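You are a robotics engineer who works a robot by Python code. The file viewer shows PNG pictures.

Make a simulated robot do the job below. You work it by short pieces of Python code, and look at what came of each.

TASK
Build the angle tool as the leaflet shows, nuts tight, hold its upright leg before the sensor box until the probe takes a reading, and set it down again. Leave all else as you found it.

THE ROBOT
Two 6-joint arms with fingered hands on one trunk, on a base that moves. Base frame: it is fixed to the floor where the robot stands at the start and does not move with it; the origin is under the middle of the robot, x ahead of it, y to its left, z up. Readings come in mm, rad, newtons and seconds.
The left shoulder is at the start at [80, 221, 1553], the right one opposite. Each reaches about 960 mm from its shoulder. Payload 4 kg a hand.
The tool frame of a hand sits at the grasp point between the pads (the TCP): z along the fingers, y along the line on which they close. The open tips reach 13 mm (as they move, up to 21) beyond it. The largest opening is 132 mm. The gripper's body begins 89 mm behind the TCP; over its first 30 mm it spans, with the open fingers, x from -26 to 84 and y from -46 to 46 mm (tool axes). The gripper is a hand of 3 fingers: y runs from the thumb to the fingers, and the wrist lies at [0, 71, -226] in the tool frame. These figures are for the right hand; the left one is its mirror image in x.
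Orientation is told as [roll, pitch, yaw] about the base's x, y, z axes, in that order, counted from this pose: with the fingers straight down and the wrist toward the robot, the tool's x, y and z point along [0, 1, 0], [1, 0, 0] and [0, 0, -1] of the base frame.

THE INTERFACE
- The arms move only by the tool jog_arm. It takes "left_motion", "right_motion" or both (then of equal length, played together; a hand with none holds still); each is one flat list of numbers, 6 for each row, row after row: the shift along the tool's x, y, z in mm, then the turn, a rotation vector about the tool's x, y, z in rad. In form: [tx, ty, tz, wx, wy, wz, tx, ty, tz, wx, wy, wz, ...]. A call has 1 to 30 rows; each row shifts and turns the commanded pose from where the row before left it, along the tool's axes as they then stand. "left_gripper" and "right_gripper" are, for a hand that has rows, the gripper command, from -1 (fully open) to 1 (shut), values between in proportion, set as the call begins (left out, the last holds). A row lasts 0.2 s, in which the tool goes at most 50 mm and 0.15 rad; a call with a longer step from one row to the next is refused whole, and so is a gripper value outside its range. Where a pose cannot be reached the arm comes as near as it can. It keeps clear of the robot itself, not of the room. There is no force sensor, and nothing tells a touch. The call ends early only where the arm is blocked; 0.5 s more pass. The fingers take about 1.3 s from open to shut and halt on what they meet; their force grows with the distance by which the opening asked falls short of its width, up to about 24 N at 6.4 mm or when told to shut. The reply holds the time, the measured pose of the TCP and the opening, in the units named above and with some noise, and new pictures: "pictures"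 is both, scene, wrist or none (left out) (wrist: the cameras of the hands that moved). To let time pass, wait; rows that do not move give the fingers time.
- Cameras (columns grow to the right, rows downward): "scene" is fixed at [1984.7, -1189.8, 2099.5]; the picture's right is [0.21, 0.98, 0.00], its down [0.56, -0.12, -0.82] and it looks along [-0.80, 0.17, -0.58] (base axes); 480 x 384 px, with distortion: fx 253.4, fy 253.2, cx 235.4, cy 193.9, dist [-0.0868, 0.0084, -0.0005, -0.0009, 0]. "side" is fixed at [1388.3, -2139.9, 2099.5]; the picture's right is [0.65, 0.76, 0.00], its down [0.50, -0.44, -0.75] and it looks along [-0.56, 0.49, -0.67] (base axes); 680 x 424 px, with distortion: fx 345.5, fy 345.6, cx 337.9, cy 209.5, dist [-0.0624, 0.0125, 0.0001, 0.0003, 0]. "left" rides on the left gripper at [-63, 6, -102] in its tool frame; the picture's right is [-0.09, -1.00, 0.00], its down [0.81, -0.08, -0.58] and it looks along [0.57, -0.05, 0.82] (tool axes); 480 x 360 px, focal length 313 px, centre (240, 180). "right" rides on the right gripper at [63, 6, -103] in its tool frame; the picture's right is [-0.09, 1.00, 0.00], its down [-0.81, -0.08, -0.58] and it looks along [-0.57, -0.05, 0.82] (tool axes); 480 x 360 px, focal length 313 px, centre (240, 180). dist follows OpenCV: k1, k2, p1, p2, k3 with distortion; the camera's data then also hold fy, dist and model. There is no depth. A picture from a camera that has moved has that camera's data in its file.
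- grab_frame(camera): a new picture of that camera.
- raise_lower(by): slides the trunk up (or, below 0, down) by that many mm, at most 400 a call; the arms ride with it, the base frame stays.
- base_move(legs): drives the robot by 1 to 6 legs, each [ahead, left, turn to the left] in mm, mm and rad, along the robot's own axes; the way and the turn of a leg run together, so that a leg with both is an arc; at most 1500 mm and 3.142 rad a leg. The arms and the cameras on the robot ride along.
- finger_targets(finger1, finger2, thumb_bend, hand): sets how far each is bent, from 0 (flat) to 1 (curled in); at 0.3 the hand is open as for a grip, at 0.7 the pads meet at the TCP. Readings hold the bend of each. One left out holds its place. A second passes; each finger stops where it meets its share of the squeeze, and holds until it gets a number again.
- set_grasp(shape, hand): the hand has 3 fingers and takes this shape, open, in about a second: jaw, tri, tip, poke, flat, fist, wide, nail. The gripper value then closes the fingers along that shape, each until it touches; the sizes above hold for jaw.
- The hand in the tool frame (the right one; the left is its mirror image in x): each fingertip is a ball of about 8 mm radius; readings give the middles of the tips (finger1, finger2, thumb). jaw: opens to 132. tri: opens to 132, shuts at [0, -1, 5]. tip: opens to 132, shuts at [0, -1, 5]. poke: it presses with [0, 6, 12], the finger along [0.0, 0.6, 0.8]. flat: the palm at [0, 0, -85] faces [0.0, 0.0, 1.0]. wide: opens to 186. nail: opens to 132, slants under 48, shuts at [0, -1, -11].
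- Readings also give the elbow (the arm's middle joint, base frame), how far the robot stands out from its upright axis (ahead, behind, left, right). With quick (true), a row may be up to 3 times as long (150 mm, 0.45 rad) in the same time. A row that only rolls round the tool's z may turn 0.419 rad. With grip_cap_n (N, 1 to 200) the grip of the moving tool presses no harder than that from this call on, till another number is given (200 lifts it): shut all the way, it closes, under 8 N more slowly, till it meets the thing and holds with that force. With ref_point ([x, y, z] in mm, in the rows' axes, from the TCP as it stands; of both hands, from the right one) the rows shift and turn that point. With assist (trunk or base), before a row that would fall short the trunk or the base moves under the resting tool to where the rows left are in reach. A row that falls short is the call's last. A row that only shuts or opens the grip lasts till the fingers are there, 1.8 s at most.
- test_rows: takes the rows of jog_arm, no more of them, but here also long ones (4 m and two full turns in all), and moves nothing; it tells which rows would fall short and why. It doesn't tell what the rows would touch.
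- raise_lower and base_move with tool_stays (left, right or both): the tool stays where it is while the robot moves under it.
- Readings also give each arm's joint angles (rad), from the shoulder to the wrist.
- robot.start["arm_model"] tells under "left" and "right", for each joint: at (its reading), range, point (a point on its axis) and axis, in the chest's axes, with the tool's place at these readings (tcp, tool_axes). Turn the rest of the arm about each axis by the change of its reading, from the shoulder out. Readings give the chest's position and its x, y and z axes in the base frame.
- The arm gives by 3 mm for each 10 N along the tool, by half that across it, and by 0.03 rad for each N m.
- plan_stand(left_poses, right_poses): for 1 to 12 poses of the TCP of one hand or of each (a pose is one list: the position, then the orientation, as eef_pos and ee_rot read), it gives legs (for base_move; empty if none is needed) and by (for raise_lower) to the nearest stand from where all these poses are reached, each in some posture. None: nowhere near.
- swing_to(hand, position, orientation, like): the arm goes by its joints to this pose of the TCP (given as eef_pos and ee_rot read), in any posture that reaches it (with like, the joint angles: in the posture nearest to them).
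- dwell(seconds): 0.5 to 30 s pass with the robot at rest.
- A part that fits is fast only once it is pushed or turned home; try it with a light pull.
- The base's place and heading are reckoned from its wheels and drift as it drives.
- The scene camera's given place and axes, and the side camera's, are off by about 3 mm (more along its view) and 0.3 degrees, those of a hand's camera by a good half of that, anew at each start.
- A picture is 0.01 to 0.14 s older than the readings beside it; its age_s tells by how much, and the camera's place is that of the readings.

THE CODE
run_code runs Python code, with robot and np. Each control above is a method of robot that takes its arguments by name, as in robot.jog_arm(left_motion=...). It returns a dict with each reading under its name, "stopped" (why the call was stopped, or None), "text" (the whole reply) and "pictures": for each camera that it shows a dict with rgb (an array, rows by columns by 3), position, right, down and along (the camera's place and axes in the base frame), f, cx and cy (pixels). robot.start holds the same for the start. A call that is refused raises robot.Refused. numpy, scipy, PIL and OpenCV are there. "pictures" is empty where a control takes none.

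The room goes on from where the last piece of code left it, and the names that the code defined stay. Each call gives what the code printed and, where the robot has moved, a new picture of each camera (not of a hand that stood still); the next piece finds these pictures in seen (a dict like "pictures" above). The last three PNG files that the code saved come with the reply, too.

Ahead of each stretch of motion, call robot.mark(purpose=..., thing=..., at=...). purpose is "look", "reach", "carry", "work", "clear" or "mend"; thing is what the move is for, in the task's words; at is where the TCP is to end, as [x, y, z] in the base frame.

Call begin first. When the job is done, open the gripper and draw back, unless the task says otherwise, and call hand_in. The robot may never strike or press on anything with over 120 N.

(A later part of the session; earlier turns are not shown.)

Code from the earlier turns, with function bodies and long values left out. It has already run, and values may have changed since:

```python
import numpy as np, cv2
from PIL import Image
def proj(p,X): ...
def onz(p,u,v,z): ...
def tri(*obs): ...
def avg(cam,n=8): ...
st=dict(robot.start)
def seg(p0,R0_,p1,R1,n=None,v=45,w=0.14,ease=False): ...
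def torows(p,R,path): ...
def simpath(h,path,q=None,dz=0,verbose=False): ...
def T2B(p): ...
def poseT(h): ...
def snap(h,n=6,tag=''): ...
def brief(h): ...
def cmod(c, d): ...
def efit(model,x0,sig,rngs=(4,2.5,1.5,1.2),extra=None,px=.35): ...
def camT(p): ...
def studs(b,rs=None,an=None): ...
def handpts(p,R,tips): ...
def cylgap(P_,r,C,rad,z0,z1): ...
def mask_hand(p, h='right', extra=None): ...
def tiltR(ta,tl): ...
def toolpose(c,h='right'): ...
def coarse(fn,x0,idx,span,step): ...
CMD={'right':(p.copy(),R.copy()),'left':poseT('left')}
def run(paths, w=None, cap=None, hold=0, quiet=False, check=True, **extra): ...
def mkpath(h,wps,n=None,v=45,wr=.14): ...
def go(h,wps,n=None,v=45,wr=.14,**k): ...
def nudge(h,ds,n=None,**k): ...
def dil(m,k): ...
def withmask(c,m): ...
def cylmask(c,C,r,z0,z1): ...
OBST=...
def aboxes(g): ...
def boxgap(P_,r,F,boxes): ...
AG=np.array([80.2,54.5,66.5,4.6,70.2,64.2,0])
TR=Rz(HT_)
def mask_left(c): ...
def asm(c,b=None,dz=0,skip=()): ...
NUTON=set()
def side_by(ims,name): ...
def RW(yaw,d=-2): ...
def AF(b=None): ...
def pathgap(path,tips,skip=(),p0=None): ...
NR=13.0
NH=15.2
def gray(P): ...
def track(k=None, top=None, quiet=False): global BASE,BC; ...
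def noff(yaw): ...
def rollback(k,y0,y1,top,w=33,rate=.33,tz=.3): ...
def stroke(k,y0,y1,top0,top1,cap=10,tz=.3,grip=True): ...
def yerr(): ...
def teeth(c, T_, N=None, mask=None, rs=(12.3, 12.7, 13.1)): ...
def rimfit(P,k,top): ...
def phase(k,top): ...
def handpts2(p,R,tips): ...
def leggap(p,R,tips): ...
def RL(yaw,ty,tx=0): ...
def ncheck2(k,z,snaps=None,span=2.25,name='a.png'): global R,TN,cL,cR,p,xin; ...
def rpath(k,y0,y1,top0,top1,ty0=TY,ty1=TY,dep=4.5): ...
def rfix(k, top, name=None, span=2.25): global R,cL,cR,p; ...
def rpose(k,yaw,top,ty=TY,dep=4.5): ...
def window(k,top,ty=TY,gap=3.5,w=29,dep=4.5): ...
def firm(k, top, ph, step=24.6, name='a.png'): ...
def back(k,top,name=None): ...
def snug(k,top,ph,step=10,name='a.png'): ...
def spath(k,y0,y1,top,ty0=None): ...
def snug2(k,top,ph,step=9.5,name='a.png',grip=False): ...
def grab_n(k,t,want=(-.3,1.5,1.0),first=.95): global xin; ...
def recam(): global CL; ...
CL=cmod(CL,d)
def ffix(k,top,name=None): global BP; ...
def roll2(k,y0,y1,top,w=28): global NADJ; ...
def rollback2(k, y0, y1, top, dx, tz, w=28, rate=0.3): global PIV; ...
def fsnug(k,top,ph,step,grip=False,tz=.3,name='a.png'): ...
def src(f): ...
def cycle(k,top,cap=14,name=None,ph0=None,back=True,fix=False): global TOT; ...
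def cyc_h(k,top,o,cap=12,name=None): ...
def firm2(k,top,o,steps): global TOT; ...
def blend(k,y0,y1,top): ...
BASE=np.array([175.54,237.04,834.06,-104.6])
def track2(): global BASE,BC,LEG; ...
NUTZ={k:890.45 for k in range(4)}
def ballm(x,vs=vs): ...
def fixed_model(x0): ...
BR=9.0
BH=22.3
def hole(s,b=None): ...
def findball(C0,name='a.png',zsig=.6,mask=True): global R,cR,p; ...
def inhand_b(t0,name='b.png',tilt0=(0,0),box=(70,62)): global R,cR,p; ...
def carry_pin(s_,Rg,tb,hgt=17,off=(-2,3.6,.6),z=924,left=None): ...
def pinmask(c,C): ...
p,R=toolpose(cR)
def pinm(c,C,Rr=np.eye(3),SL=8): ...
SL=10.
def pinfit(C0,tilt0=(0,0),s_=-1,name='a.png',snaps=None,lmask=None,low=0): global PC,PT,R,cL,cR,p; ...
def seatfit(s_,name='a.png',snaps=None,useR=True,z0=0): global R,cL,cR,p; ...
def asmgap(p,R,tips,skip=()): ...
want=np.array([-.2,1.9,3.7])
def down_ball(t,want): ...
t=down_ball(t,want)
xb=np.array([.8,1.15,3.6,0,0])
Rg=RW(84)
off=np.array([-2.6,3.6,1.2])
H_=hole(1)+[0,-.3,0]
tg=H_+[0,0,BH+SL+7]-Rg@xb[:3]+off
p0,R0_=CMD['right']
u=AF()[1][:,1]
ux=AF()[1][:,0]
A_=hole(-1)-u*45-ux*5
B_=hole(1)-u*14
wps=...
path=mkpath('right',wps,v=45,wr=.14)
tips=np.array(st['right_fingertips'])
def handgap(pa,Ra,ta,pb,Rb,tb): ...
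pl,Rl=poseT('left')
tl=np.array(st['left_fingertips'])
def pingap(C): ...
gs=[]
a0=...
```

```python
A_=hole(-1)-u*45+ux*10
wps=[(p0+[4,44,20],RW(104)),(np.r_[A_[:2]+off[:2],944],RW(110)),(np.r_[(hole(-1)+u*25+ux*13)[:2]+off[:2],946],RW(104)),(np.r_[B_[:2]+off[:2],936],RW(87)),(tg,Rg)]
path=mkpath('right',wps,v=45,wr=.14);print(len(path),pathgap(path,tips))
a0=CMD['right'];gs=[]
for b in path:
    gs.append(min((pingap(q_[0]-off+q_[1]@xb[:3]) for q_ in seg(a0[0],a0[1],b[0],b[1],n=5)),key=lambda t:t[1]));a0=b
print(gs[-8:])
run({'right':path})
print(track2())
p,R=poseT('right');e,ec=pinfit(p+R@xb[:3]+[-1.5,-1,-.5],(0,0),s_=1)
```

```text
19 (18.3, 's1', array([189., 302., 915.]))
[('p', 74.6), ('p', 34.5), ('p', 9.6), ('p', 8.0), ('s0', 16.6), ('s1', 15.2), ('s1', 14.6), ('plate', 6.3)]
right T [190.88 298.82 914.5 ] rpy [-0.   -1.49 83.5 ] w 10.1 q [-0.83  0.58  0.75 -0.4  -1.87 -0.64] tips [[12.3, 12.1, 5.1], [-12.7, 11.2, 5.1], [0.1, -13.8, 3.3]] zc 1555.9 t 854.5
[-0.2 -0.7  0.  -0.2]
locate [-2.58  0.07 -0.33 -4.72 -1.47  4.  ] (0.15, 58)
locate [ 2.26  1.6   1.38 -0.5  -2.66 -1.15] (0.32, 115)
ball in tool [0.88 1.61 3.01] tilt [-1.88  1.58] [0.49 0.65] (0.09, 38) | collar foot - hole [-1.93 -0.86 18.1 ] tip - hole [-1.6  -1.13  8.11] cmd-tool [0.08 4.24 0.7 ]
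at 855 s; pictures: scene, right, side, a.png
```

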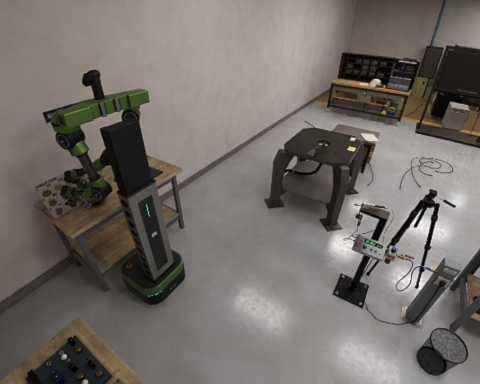

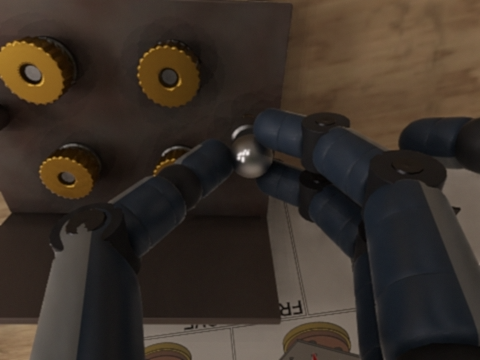

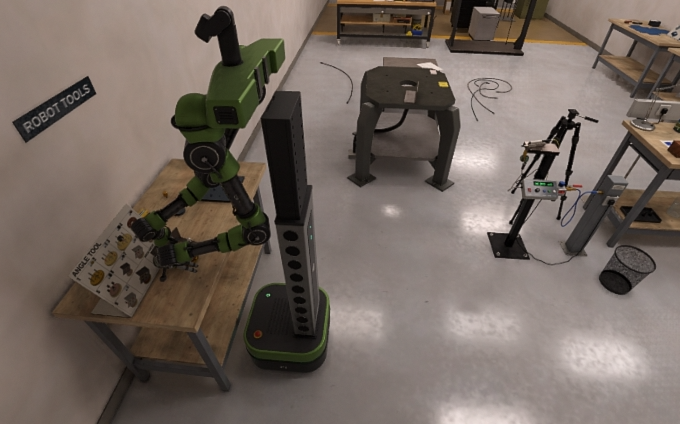

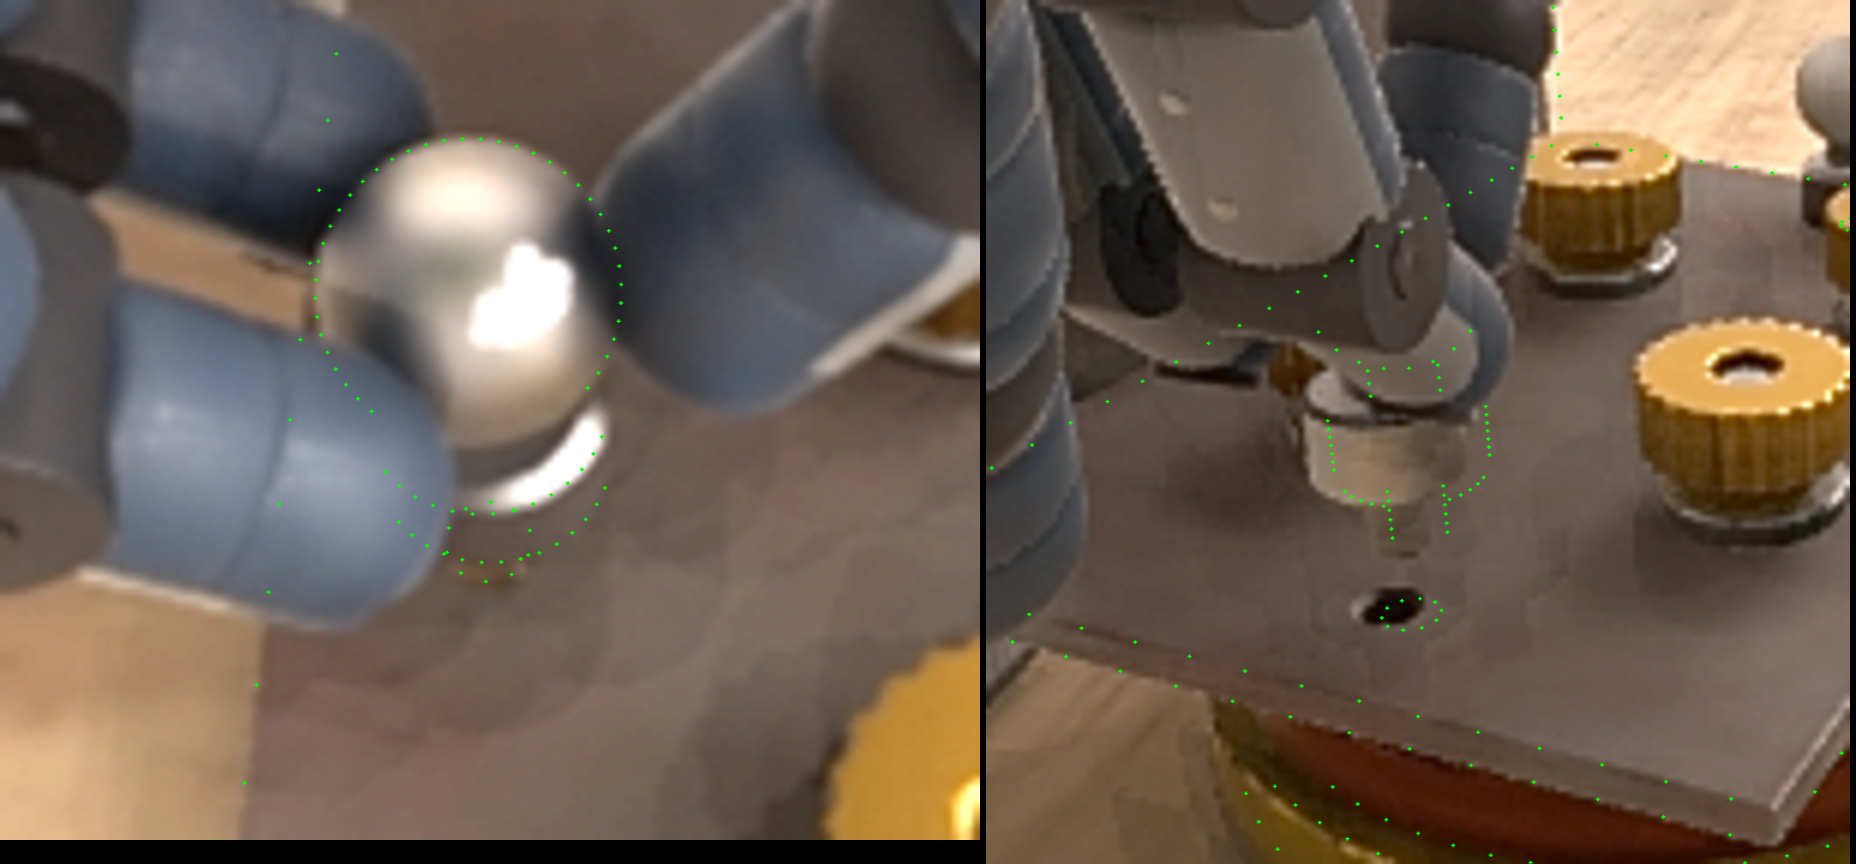

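```python
def pinmask(c,C): return dil(cylmask(c,C+[0,0,9],9,-31,0),2)|dil(cylmask(c,C,3,-33,0),2)|dil(cylmask(c,hole(-1)+[0,0,BH+9],9,-31,0),3)
def look3(held=None,snaps=None,span=4.5,extra=None):
    Rv,Lv=snaps or (snap('right',8),snap('left',8));c0=camT(Rv);Rv['cam']=c0;c1=dict(CL,img=Lv);Lv['cam']=c1;p,R=toolpose(c0);out=[]
    for c,sig in((c0,(3,3,2,4,4,4)),(c1,(1.5,1.5,1,2,2,2))):
        P=c['img'];m=dil(mask_hand(P),1)
        if c is c1: m=m|mask_left(c)
        for j in NUTON: m=m|dil(cylmask(c,np.r_[studs(BASE)[j][:2],NUTZ[j]],NR,-NH,1),3)
        if extra: m=m|extra(c)
        cm=withmask(c,m);it=asm(cm);f=lambda d:[(cmod(cm,d),X) for _,X in it]
        d=coarse(f,np.zeros(6),(0,1,2),(span,span,min(span,3)),(.75,.75,1.5)) if c is c0 else np.zeros(6)
        d,sd,q=efit(f,d,sig,(2.5,1.5,1));print('locate',d,q);cc=cmod(c,d);P['cam']=cc;out.append(cc)
    return out
e,ec=pinfit(PC,(0,0),s_=1)
```

```text
locate [-2.59  0.04 -0.32 -4.66 -1.33  3.99] (0.15, 58)
locate [-0.52  1.87  0.31 -3.63  1.   -0.77] (0.19, 114)
ball in tool [0.42 1.56 3.8 ] tilt [-2.49  1.24] [0.37 0.75] (0.2, 51) | collar foot - hole [-1.24 -0.82 17.33] tip - hole [-0.8  -1.03  7.35] cmd-tool [0.09 4.25 0.69]
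at 855 s; pictures: a.png
```

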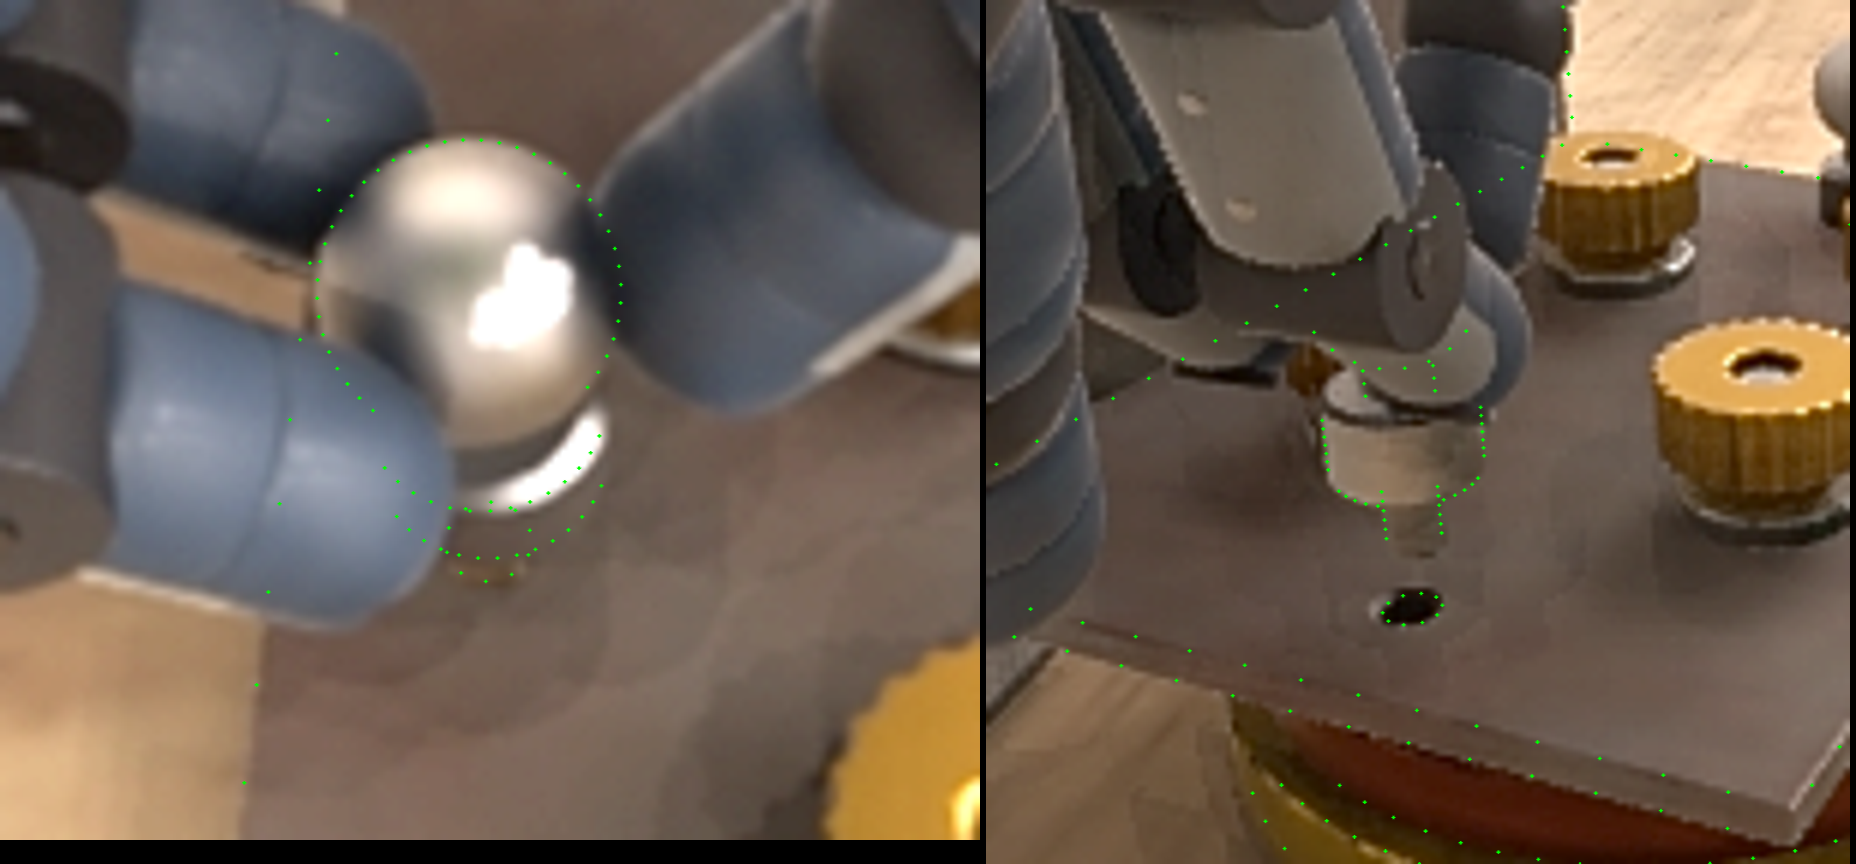

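```python
xb[:3]=R.T@(PC-p)
p0,R0_=CMD['right'];Q=tiltR(1.8,-.8);piv=p0+R0_@(xb[:3]+[0,0,BH+SL]);d=np.array([.75,.55,-5.7])
go('right',[(piv+Q@(p0-piv)+d,Q@R0_)],n=[1],quiet=True)
e,ec=pinfit(PC+d+[1,-.4,0],(-.7,.4),s_=1);brief('right')
```

```text
locate [ 0.11 -0.81 -1.5   1.24  0.29  4.92] (0.17, 56)
locate [-0.17  1.97  0.62 -2.38 -0.2  -0.19] (0.16, 110)
ball in tool [1.2  1.62 2.58] tilt [ 2.24 -1.37] [0.41 0.9 ] (0.16, 50) | collar foot - hole [ 0.13  0.97 11.98] tip - hole [-0.26  1.21  1.99] cmd-tool [-2.11  3.69  1.56]
right T [193.26 300.55 909.6 ] rpy [ 1.78 -1.89 83.45] w 10.1 q [-0.81  0.62  0.67 -0.37 -1.84 -0.65] tips [[12.3, 12.1, 5.1], [-12.7, 11.2, 5.1], [0.1, -13.8, 3.3]] zc 1555.9 t 855.3
at 855 s; pictures: scene, right, side, a.png
```

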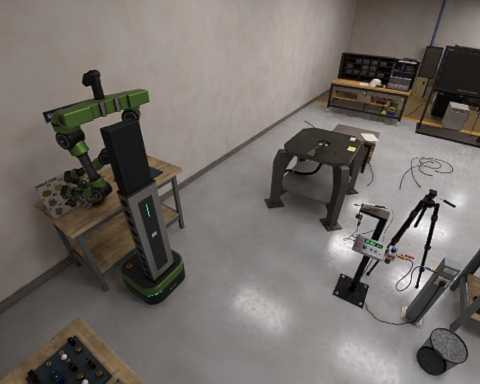

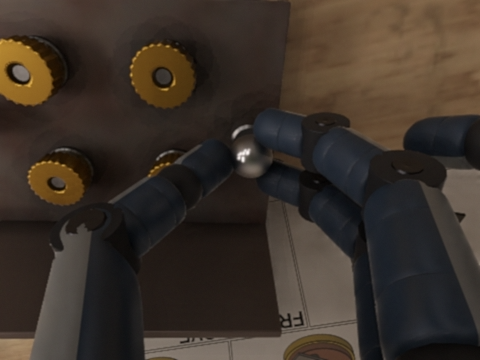

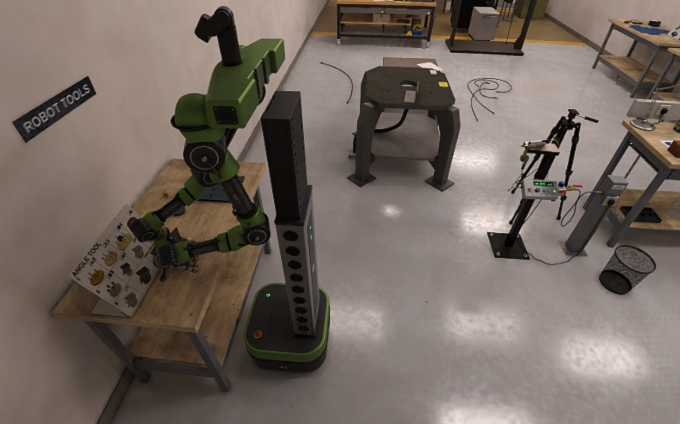

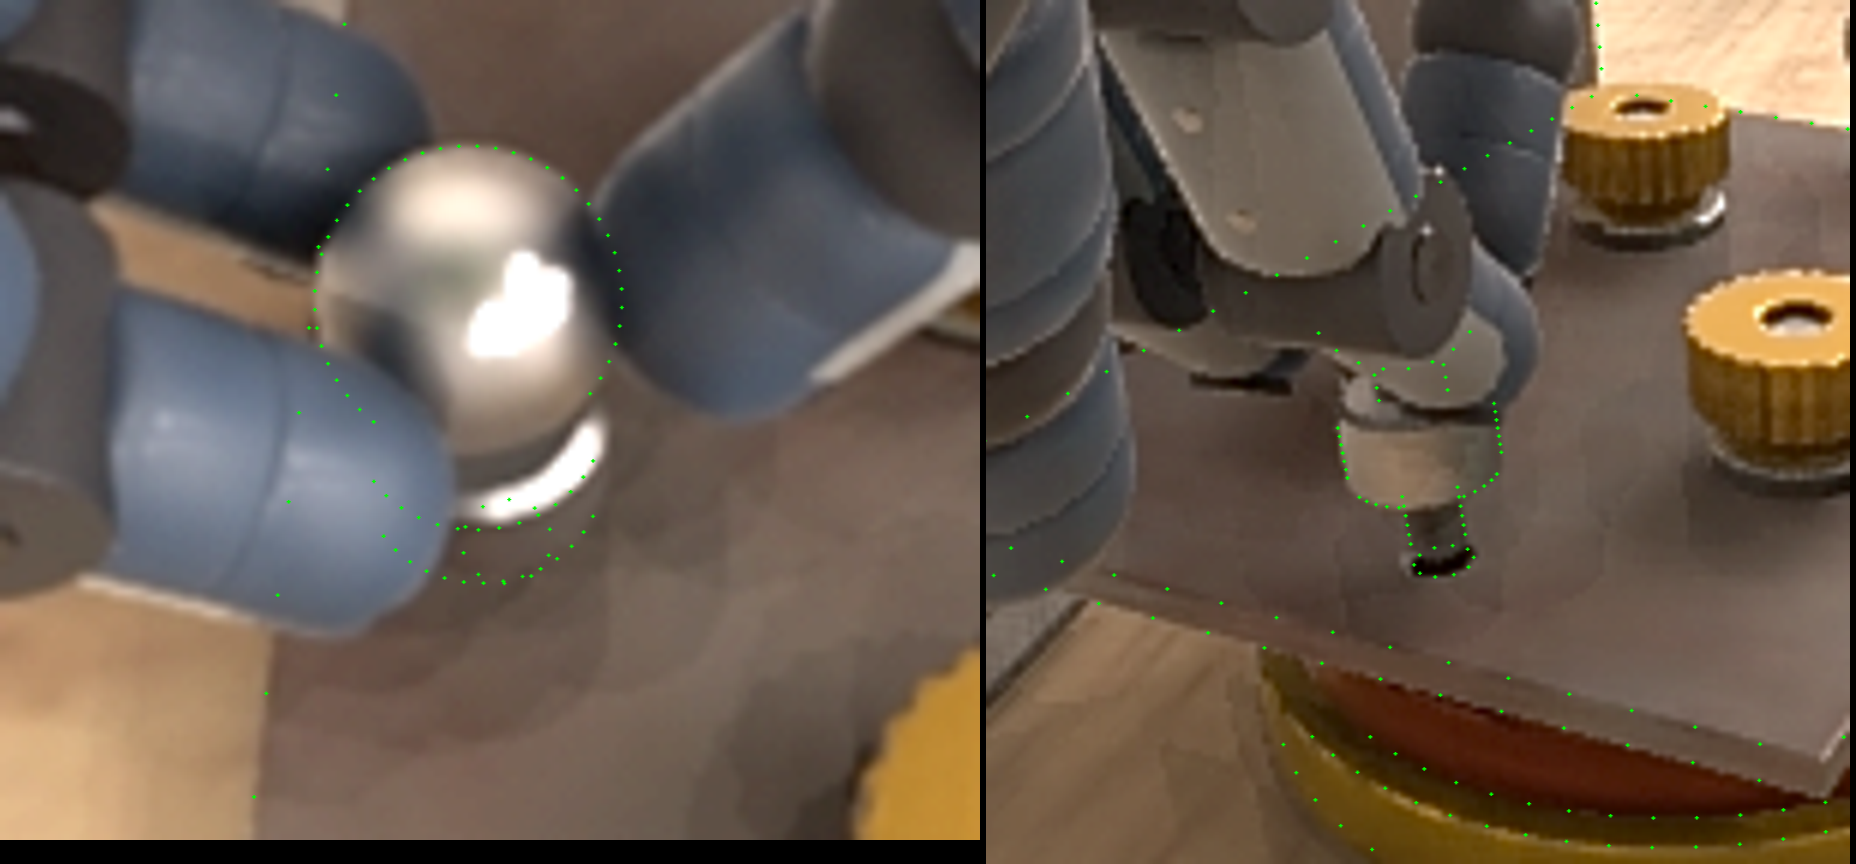

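```python
nudge('right',[[0,-.9,-1.0],[0,-.9,-4.8]],n=[1,2],quiet=True)
brief('right')
if st['right_grip_width']>7: e,ec=pinfit(PC+[0,-.9,-4.6],(1,0),s_=1,low=4)
else: x=seatfit(1)
```

```text
right T [192.71 299.27 904.  ] rpy [ 1.72 -1.89 83.45] w 6.0 q [-0.81  0.63  0.62 -0.37 -1.81 -0.64] tips [[11.9, 5.6, 3.1], [-11.6, 6.4, 2.6], [0.2, -7.9, 0.6]] zc 1555.1 t 856.5
locate [-0.88 -0.87  0.18  1.41  1.02  3.64] (0.17, 49)
locate [-0.99  1.36  0.64 -2.62  0.47 -0.68] (0.13, 102)
ball - hole [ 0.55  0.26 22.76] => collar foot over the plate 0.46 tilt [-0.42  0.74] [0.2  0.2  0.13] (0.13, 42) | ball in tool [ 0.66  2.03 10.04]
at 857 s; pictures: scene, right, side, a.png
```

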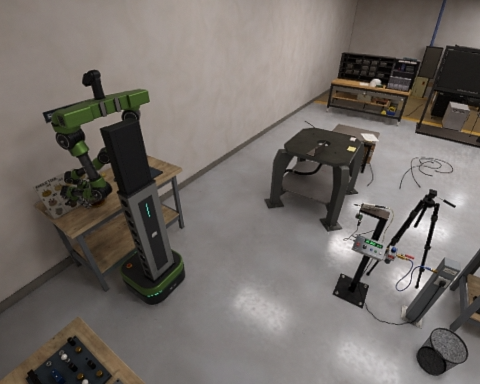

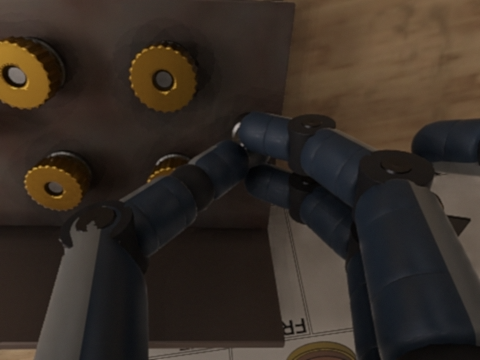

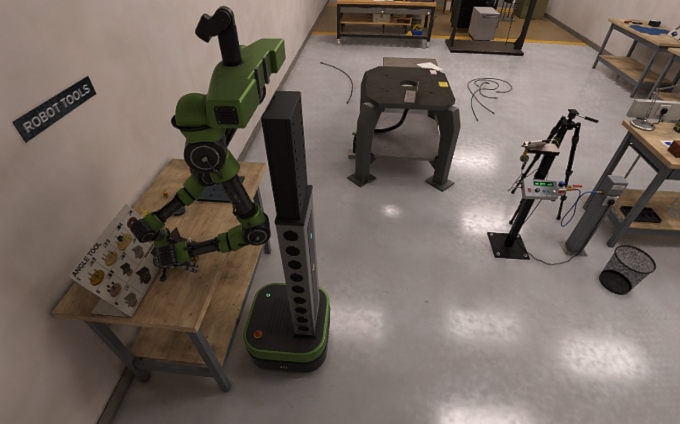

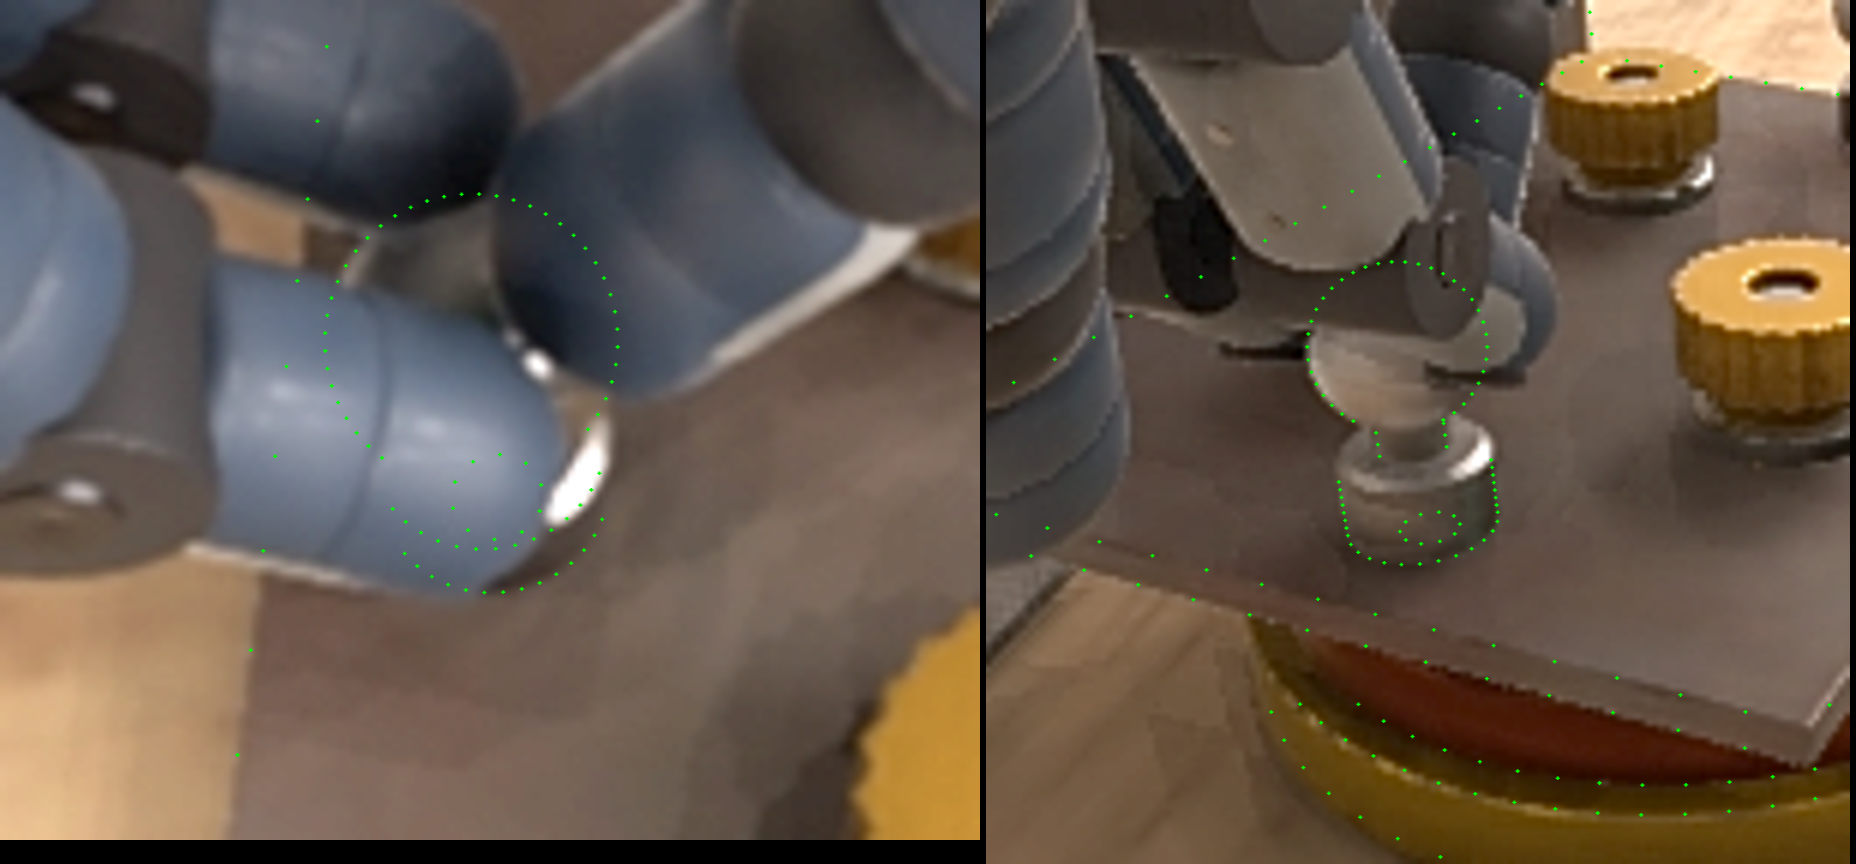

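```python
robot.mark(purpose='work',thing='ball pin (second): push home',at=list(T2B(CMD['right'][0]-[0,0,3])))
nudge('right',[[0,0,-3.5]],n=[2],w=0,cap=200,quiet=True)
x=seatfit(1);print('cmd-tool',CMD['right'][0]-p);brief('right');print(track2())
```

```text
locate [-0.93 -0.86  0.1   0.69  1.27  3.82] (0.15, 47)
locate [-1.06  0.9   0.41 -2.54 -0.01 -1.34] (0.15, 103)
ball - hole [-0.22  0.26 21.92] => collar foot over the plate -0.38 tilt [-0.8  -2.18] [0.22 0.23 0.18] (0.28, 40) | ball in tool [ 1.56  1.36 10.57]
cmd-tool [-1.49  3.07 -2.38]
right T [192.92 299.77 903.7 ] rpy [ 1.83 -1.95 83.5 ] w 4.2 q [-0.81  0.64  0.61 -0.37 -1.8  -0.64] tips [[12.4, 5.3, 4.5], [-12.7, 4.3, 3.9], [0.4, -7.5, 2.1]] zc 1554.1 t 857.3
[ 0.6  0.2  0.  -0.2]
at 857 s; pictures: scene, side, a.png
```

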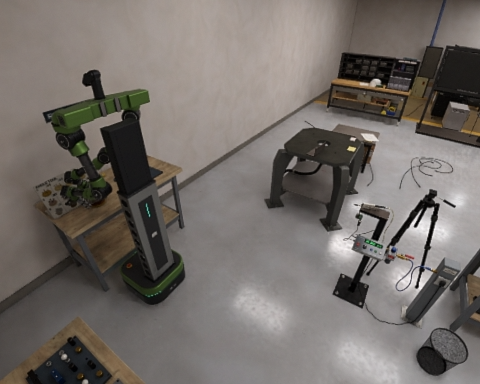

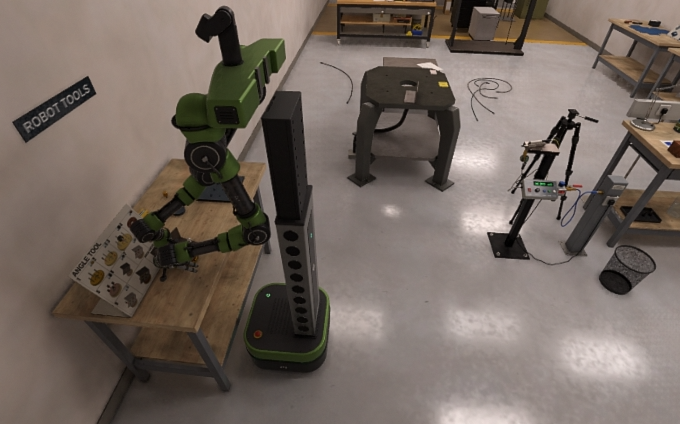

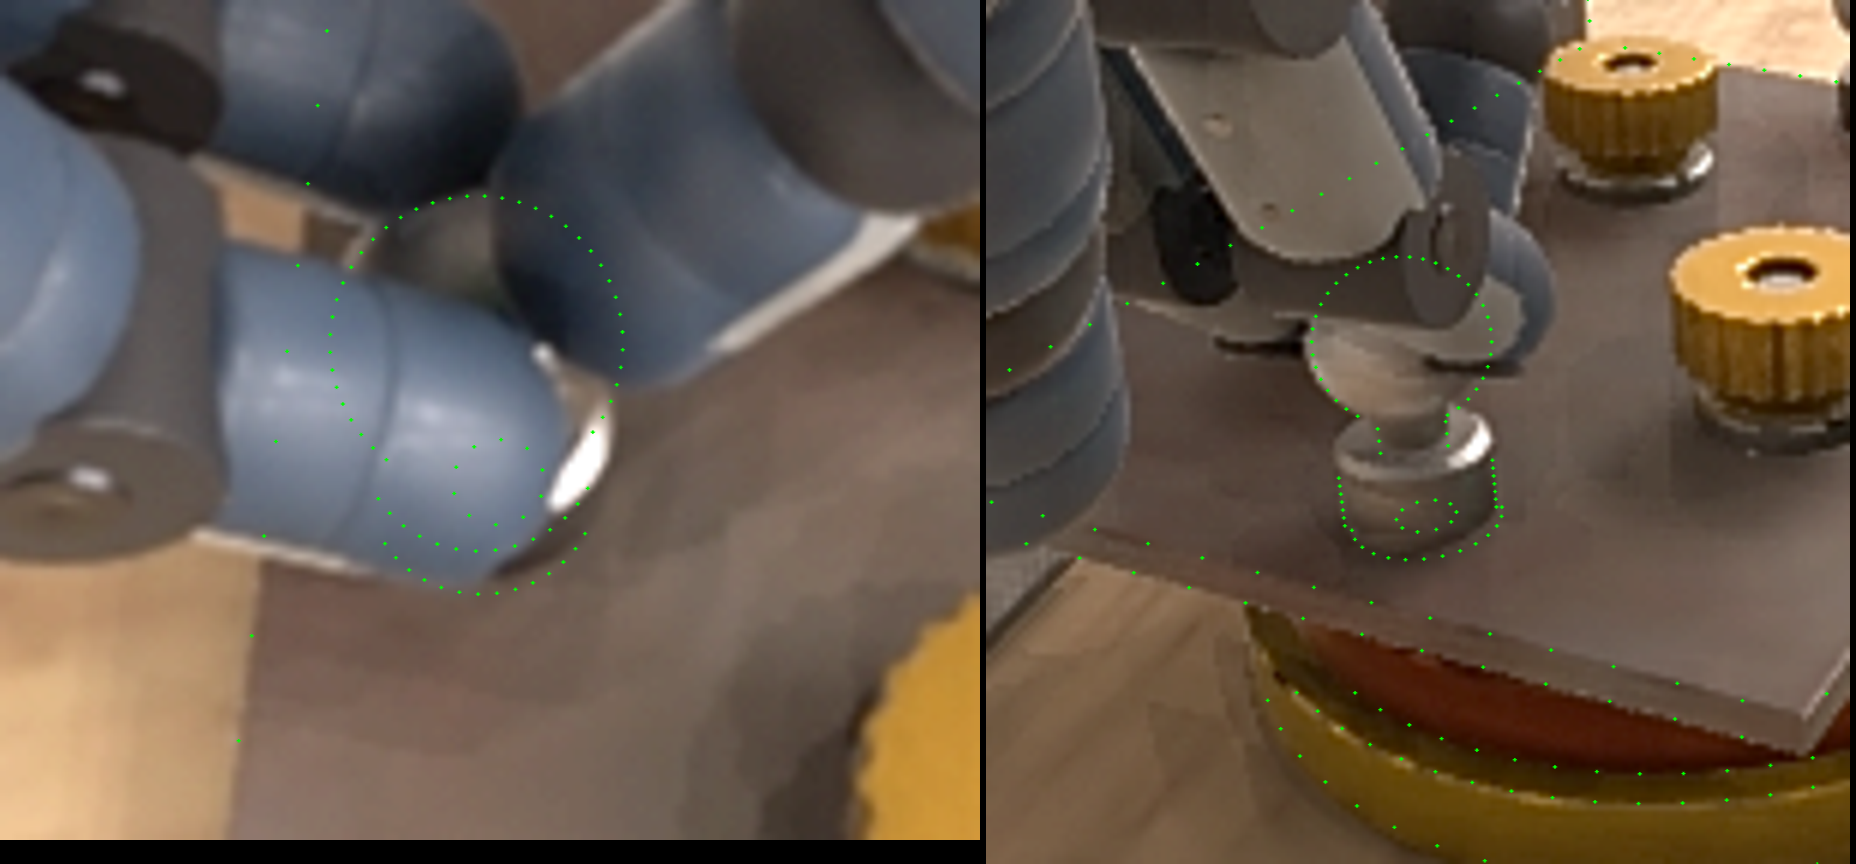

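```python
PINS={-1,1}
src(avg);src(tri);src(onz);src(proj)
SC=avg('scene',24);SD=avg('side',24)
def crop(P,box,s,gain=1.3,gamma=.8):
    a=(np.clip((P['rgb']/255.)**gamma*gain,0,1)*255).astype(np.uint8)
    return np.array(Image.fromarray(a).crop(box).resize(((box[2]-box[0])*s,(box[3]-box[1])*s),Image.LANCZOS))
Image.fromarray(crop(SC,(335,190,425,275),16)).save('a.png')
Image.fromarray(crop(SD,(500,125,590,210),16)).save('b.png')
```

```text
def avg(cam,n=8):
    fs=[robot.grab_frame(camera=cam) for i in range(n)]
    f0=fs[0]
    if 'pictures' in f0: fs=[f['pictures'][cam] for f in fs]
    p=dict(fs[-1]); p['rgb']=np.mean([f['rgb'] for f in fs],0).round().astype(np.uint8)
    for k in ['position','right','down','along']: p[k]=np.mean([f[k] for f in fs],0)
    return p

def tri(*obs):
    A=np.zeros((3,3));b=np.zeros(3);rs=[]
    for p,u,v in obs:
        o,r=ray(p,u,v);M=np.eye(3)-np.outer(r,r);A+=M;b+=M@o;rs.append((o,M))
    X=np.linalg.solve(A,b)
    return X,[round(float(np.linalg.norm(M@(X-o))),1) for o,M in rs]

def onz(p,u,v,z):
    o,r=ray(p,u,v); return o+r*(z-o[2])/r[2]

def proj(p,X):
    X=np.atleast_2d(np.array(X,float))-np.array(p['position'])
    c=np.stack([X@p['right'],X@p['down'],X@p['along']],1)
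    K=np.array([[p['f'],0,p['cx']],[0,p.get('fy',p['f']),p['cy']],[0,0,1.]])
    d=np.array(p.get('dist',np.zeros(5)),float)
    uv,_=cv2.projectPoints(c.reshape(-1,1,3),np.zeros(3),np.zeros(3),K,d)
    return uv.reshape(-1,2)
at 857 s; pictures: a.png, b.png
```

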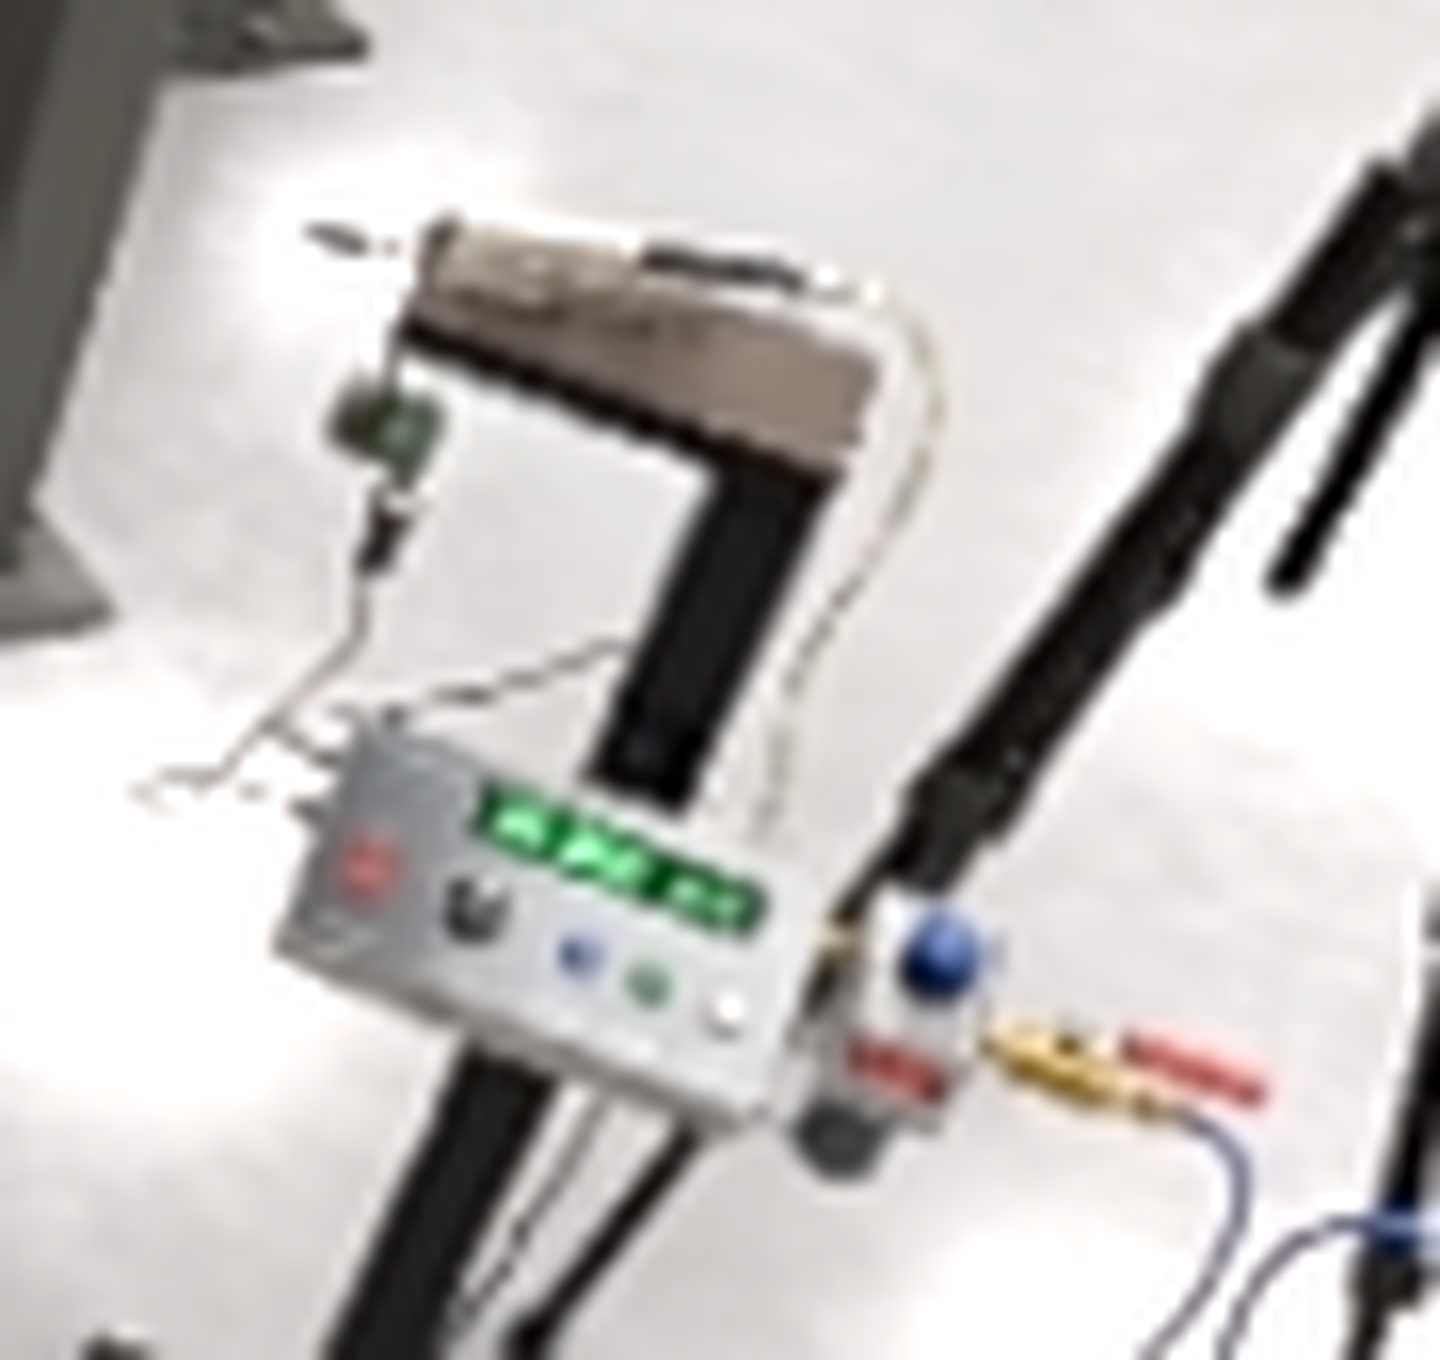

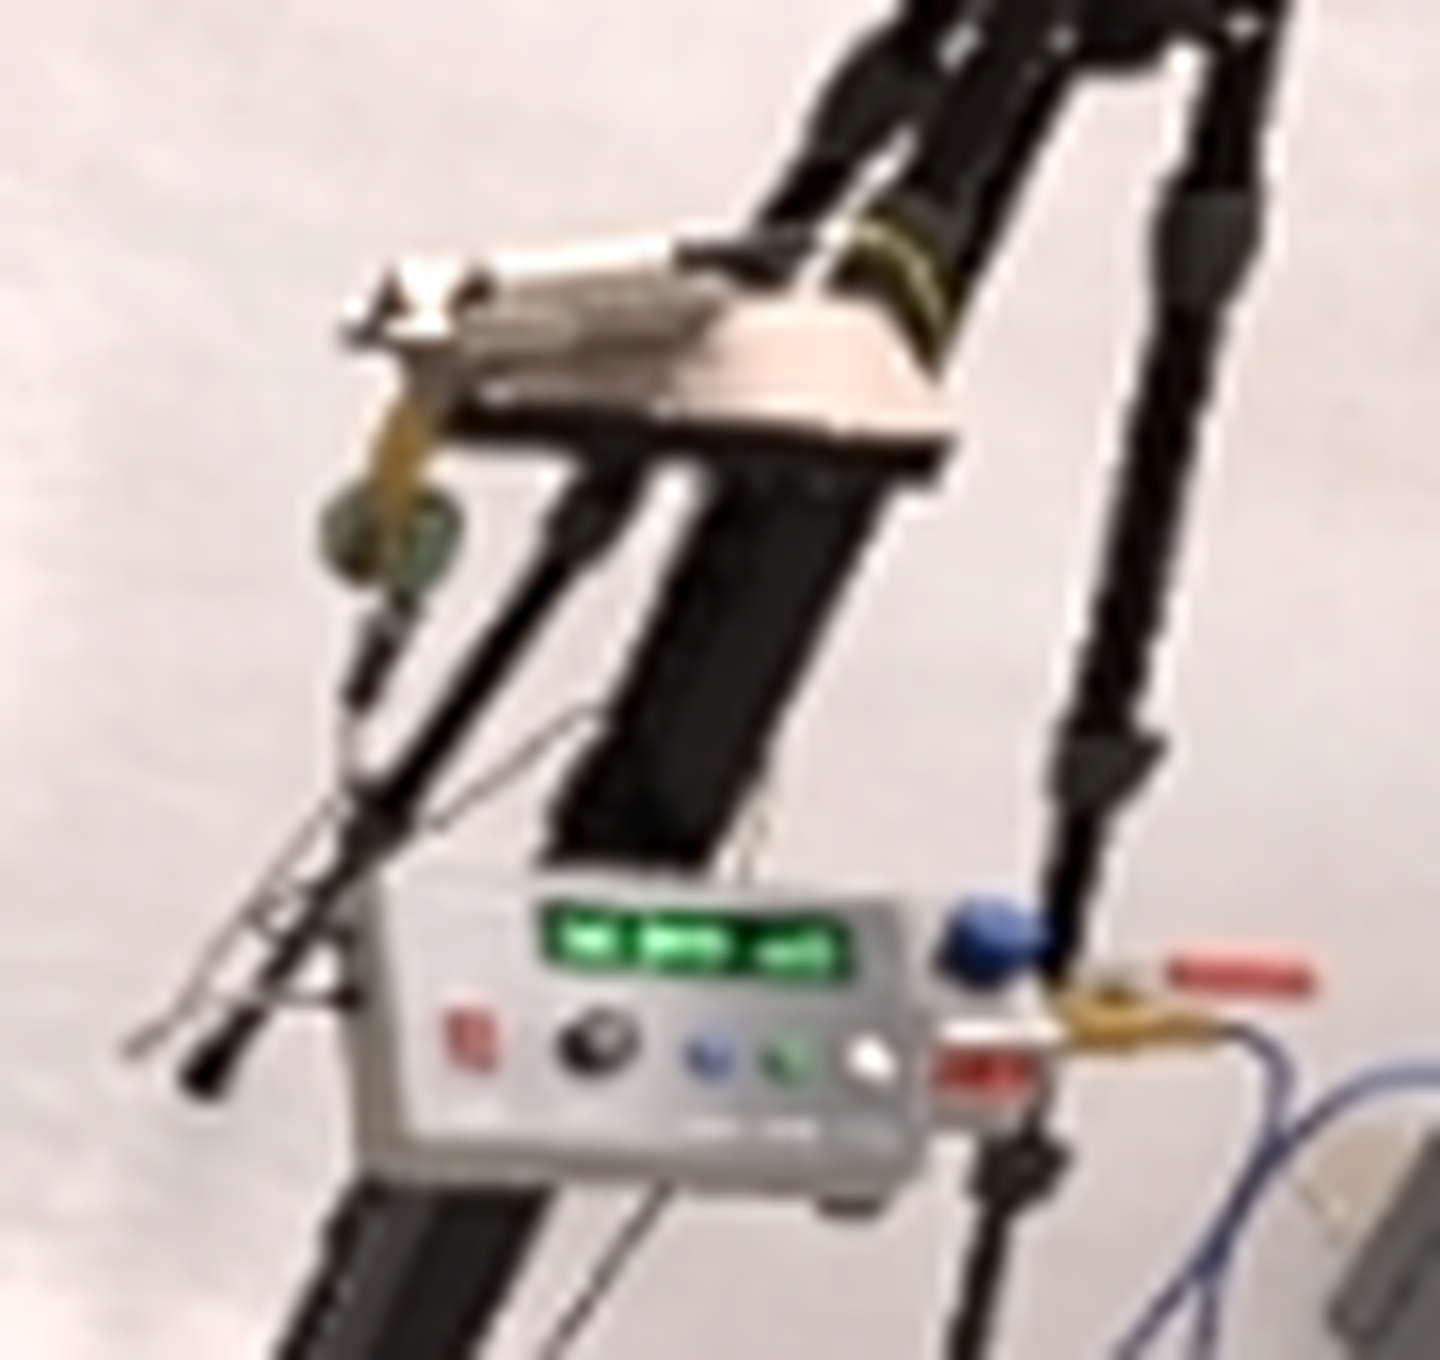

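```python
P0=robot.start['pictures']
print({k:(np.round(v['position']),np.round(v['along'],2)) for k,v in P0.items()})
side_by([crop(P0['left'],(0,0,480,360),2),crop(P0['right'],(0,0,480,360),2)],'a.png')
sc=lambda x,y:(SC,335+x/16-.5,190+y/16-.5);sd_=lambda x,y:(SD,500+x/16-.5,125+y/16-.5)
for nm,a,b in [('tip',(312,232),(348,332)),('front plate top',(445,220),(435,265)),('box rear top',(640,240),(680,245)),('black rear',(800,278),(815,240)),('fitting',(875,292),(865,232)),
 ('sensor',(385,425),(390,535)),('sensor face',(350,420),(358,548)),('conn top',(392,505),(388,620)),('conn bot',(372,570),(355,705)),('plate FR',(405,325),(452,405)),('plate RR',(845,465),(950,437)),('plate RL',(880,360),(860,305)),
 ('disp L',(485,810),(545,930)),('disp R',(765,915),(850,958)),('red sw',(368,870),(472,1038)),('white',(725,1008),(868,1057))]:
    print(nm,*tri(sc(*a),sd_(*b)))
```

```text
{'scene': (array([ 1985., -1190.,  2100.]), array([-0.8 ,  0.17, -0.58])), 'right': (array([ 648., -165., 1089.]), array([-0.06, -0.57, -0.82])), 'left': (array([ 686.,  158., 1117.]), array([ 0.34,  0.57, -0.74])), 'side': (array([ 1388., -2140.,  2100.]), array([-0.56,  0.49, -0.67]))}
tip [719.27   4.08 951.86] [0.4, 0.4]
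front plate top [720.1   78.6  951.26] [2.9, 2.9]
box rear top [792.08 124.37 980.76] [1.0, 1.0]
black rear [821.43 196.5  968.92] [0.5, 0.5]
fitting [828.41 237.86 959.62] [0.2, 0.2]
sensor [748.62  59.2  846.18] [0.5, 0.5]
sensor face [742.6   43.2  845.38] [2.1, 2.1]
conn top [757.91  72.   801.38] [0.6, 0.6]
conn bot [757.65  75.19 756.75] [0.0, 0.0]
plate FR [757.9   39.83 920.6 ] [0.6, 0.6]
plate RR [905.19 171.68 927.29] [2.3, 2.3]
plate RL [835.76 250.56 922.74] [0.6, 0.6]
disp L [861.78  93.82 686.58] [0.2, 0.2]
disp R [956.42 188.35 682.62] [2.1, 2.1]
red sw [868.09  29.28 665.63] [0.7, 0.7]
white [989.06 147.56 666.33] [0.1, 0.1]
at 857 s; pictures: a.png
```

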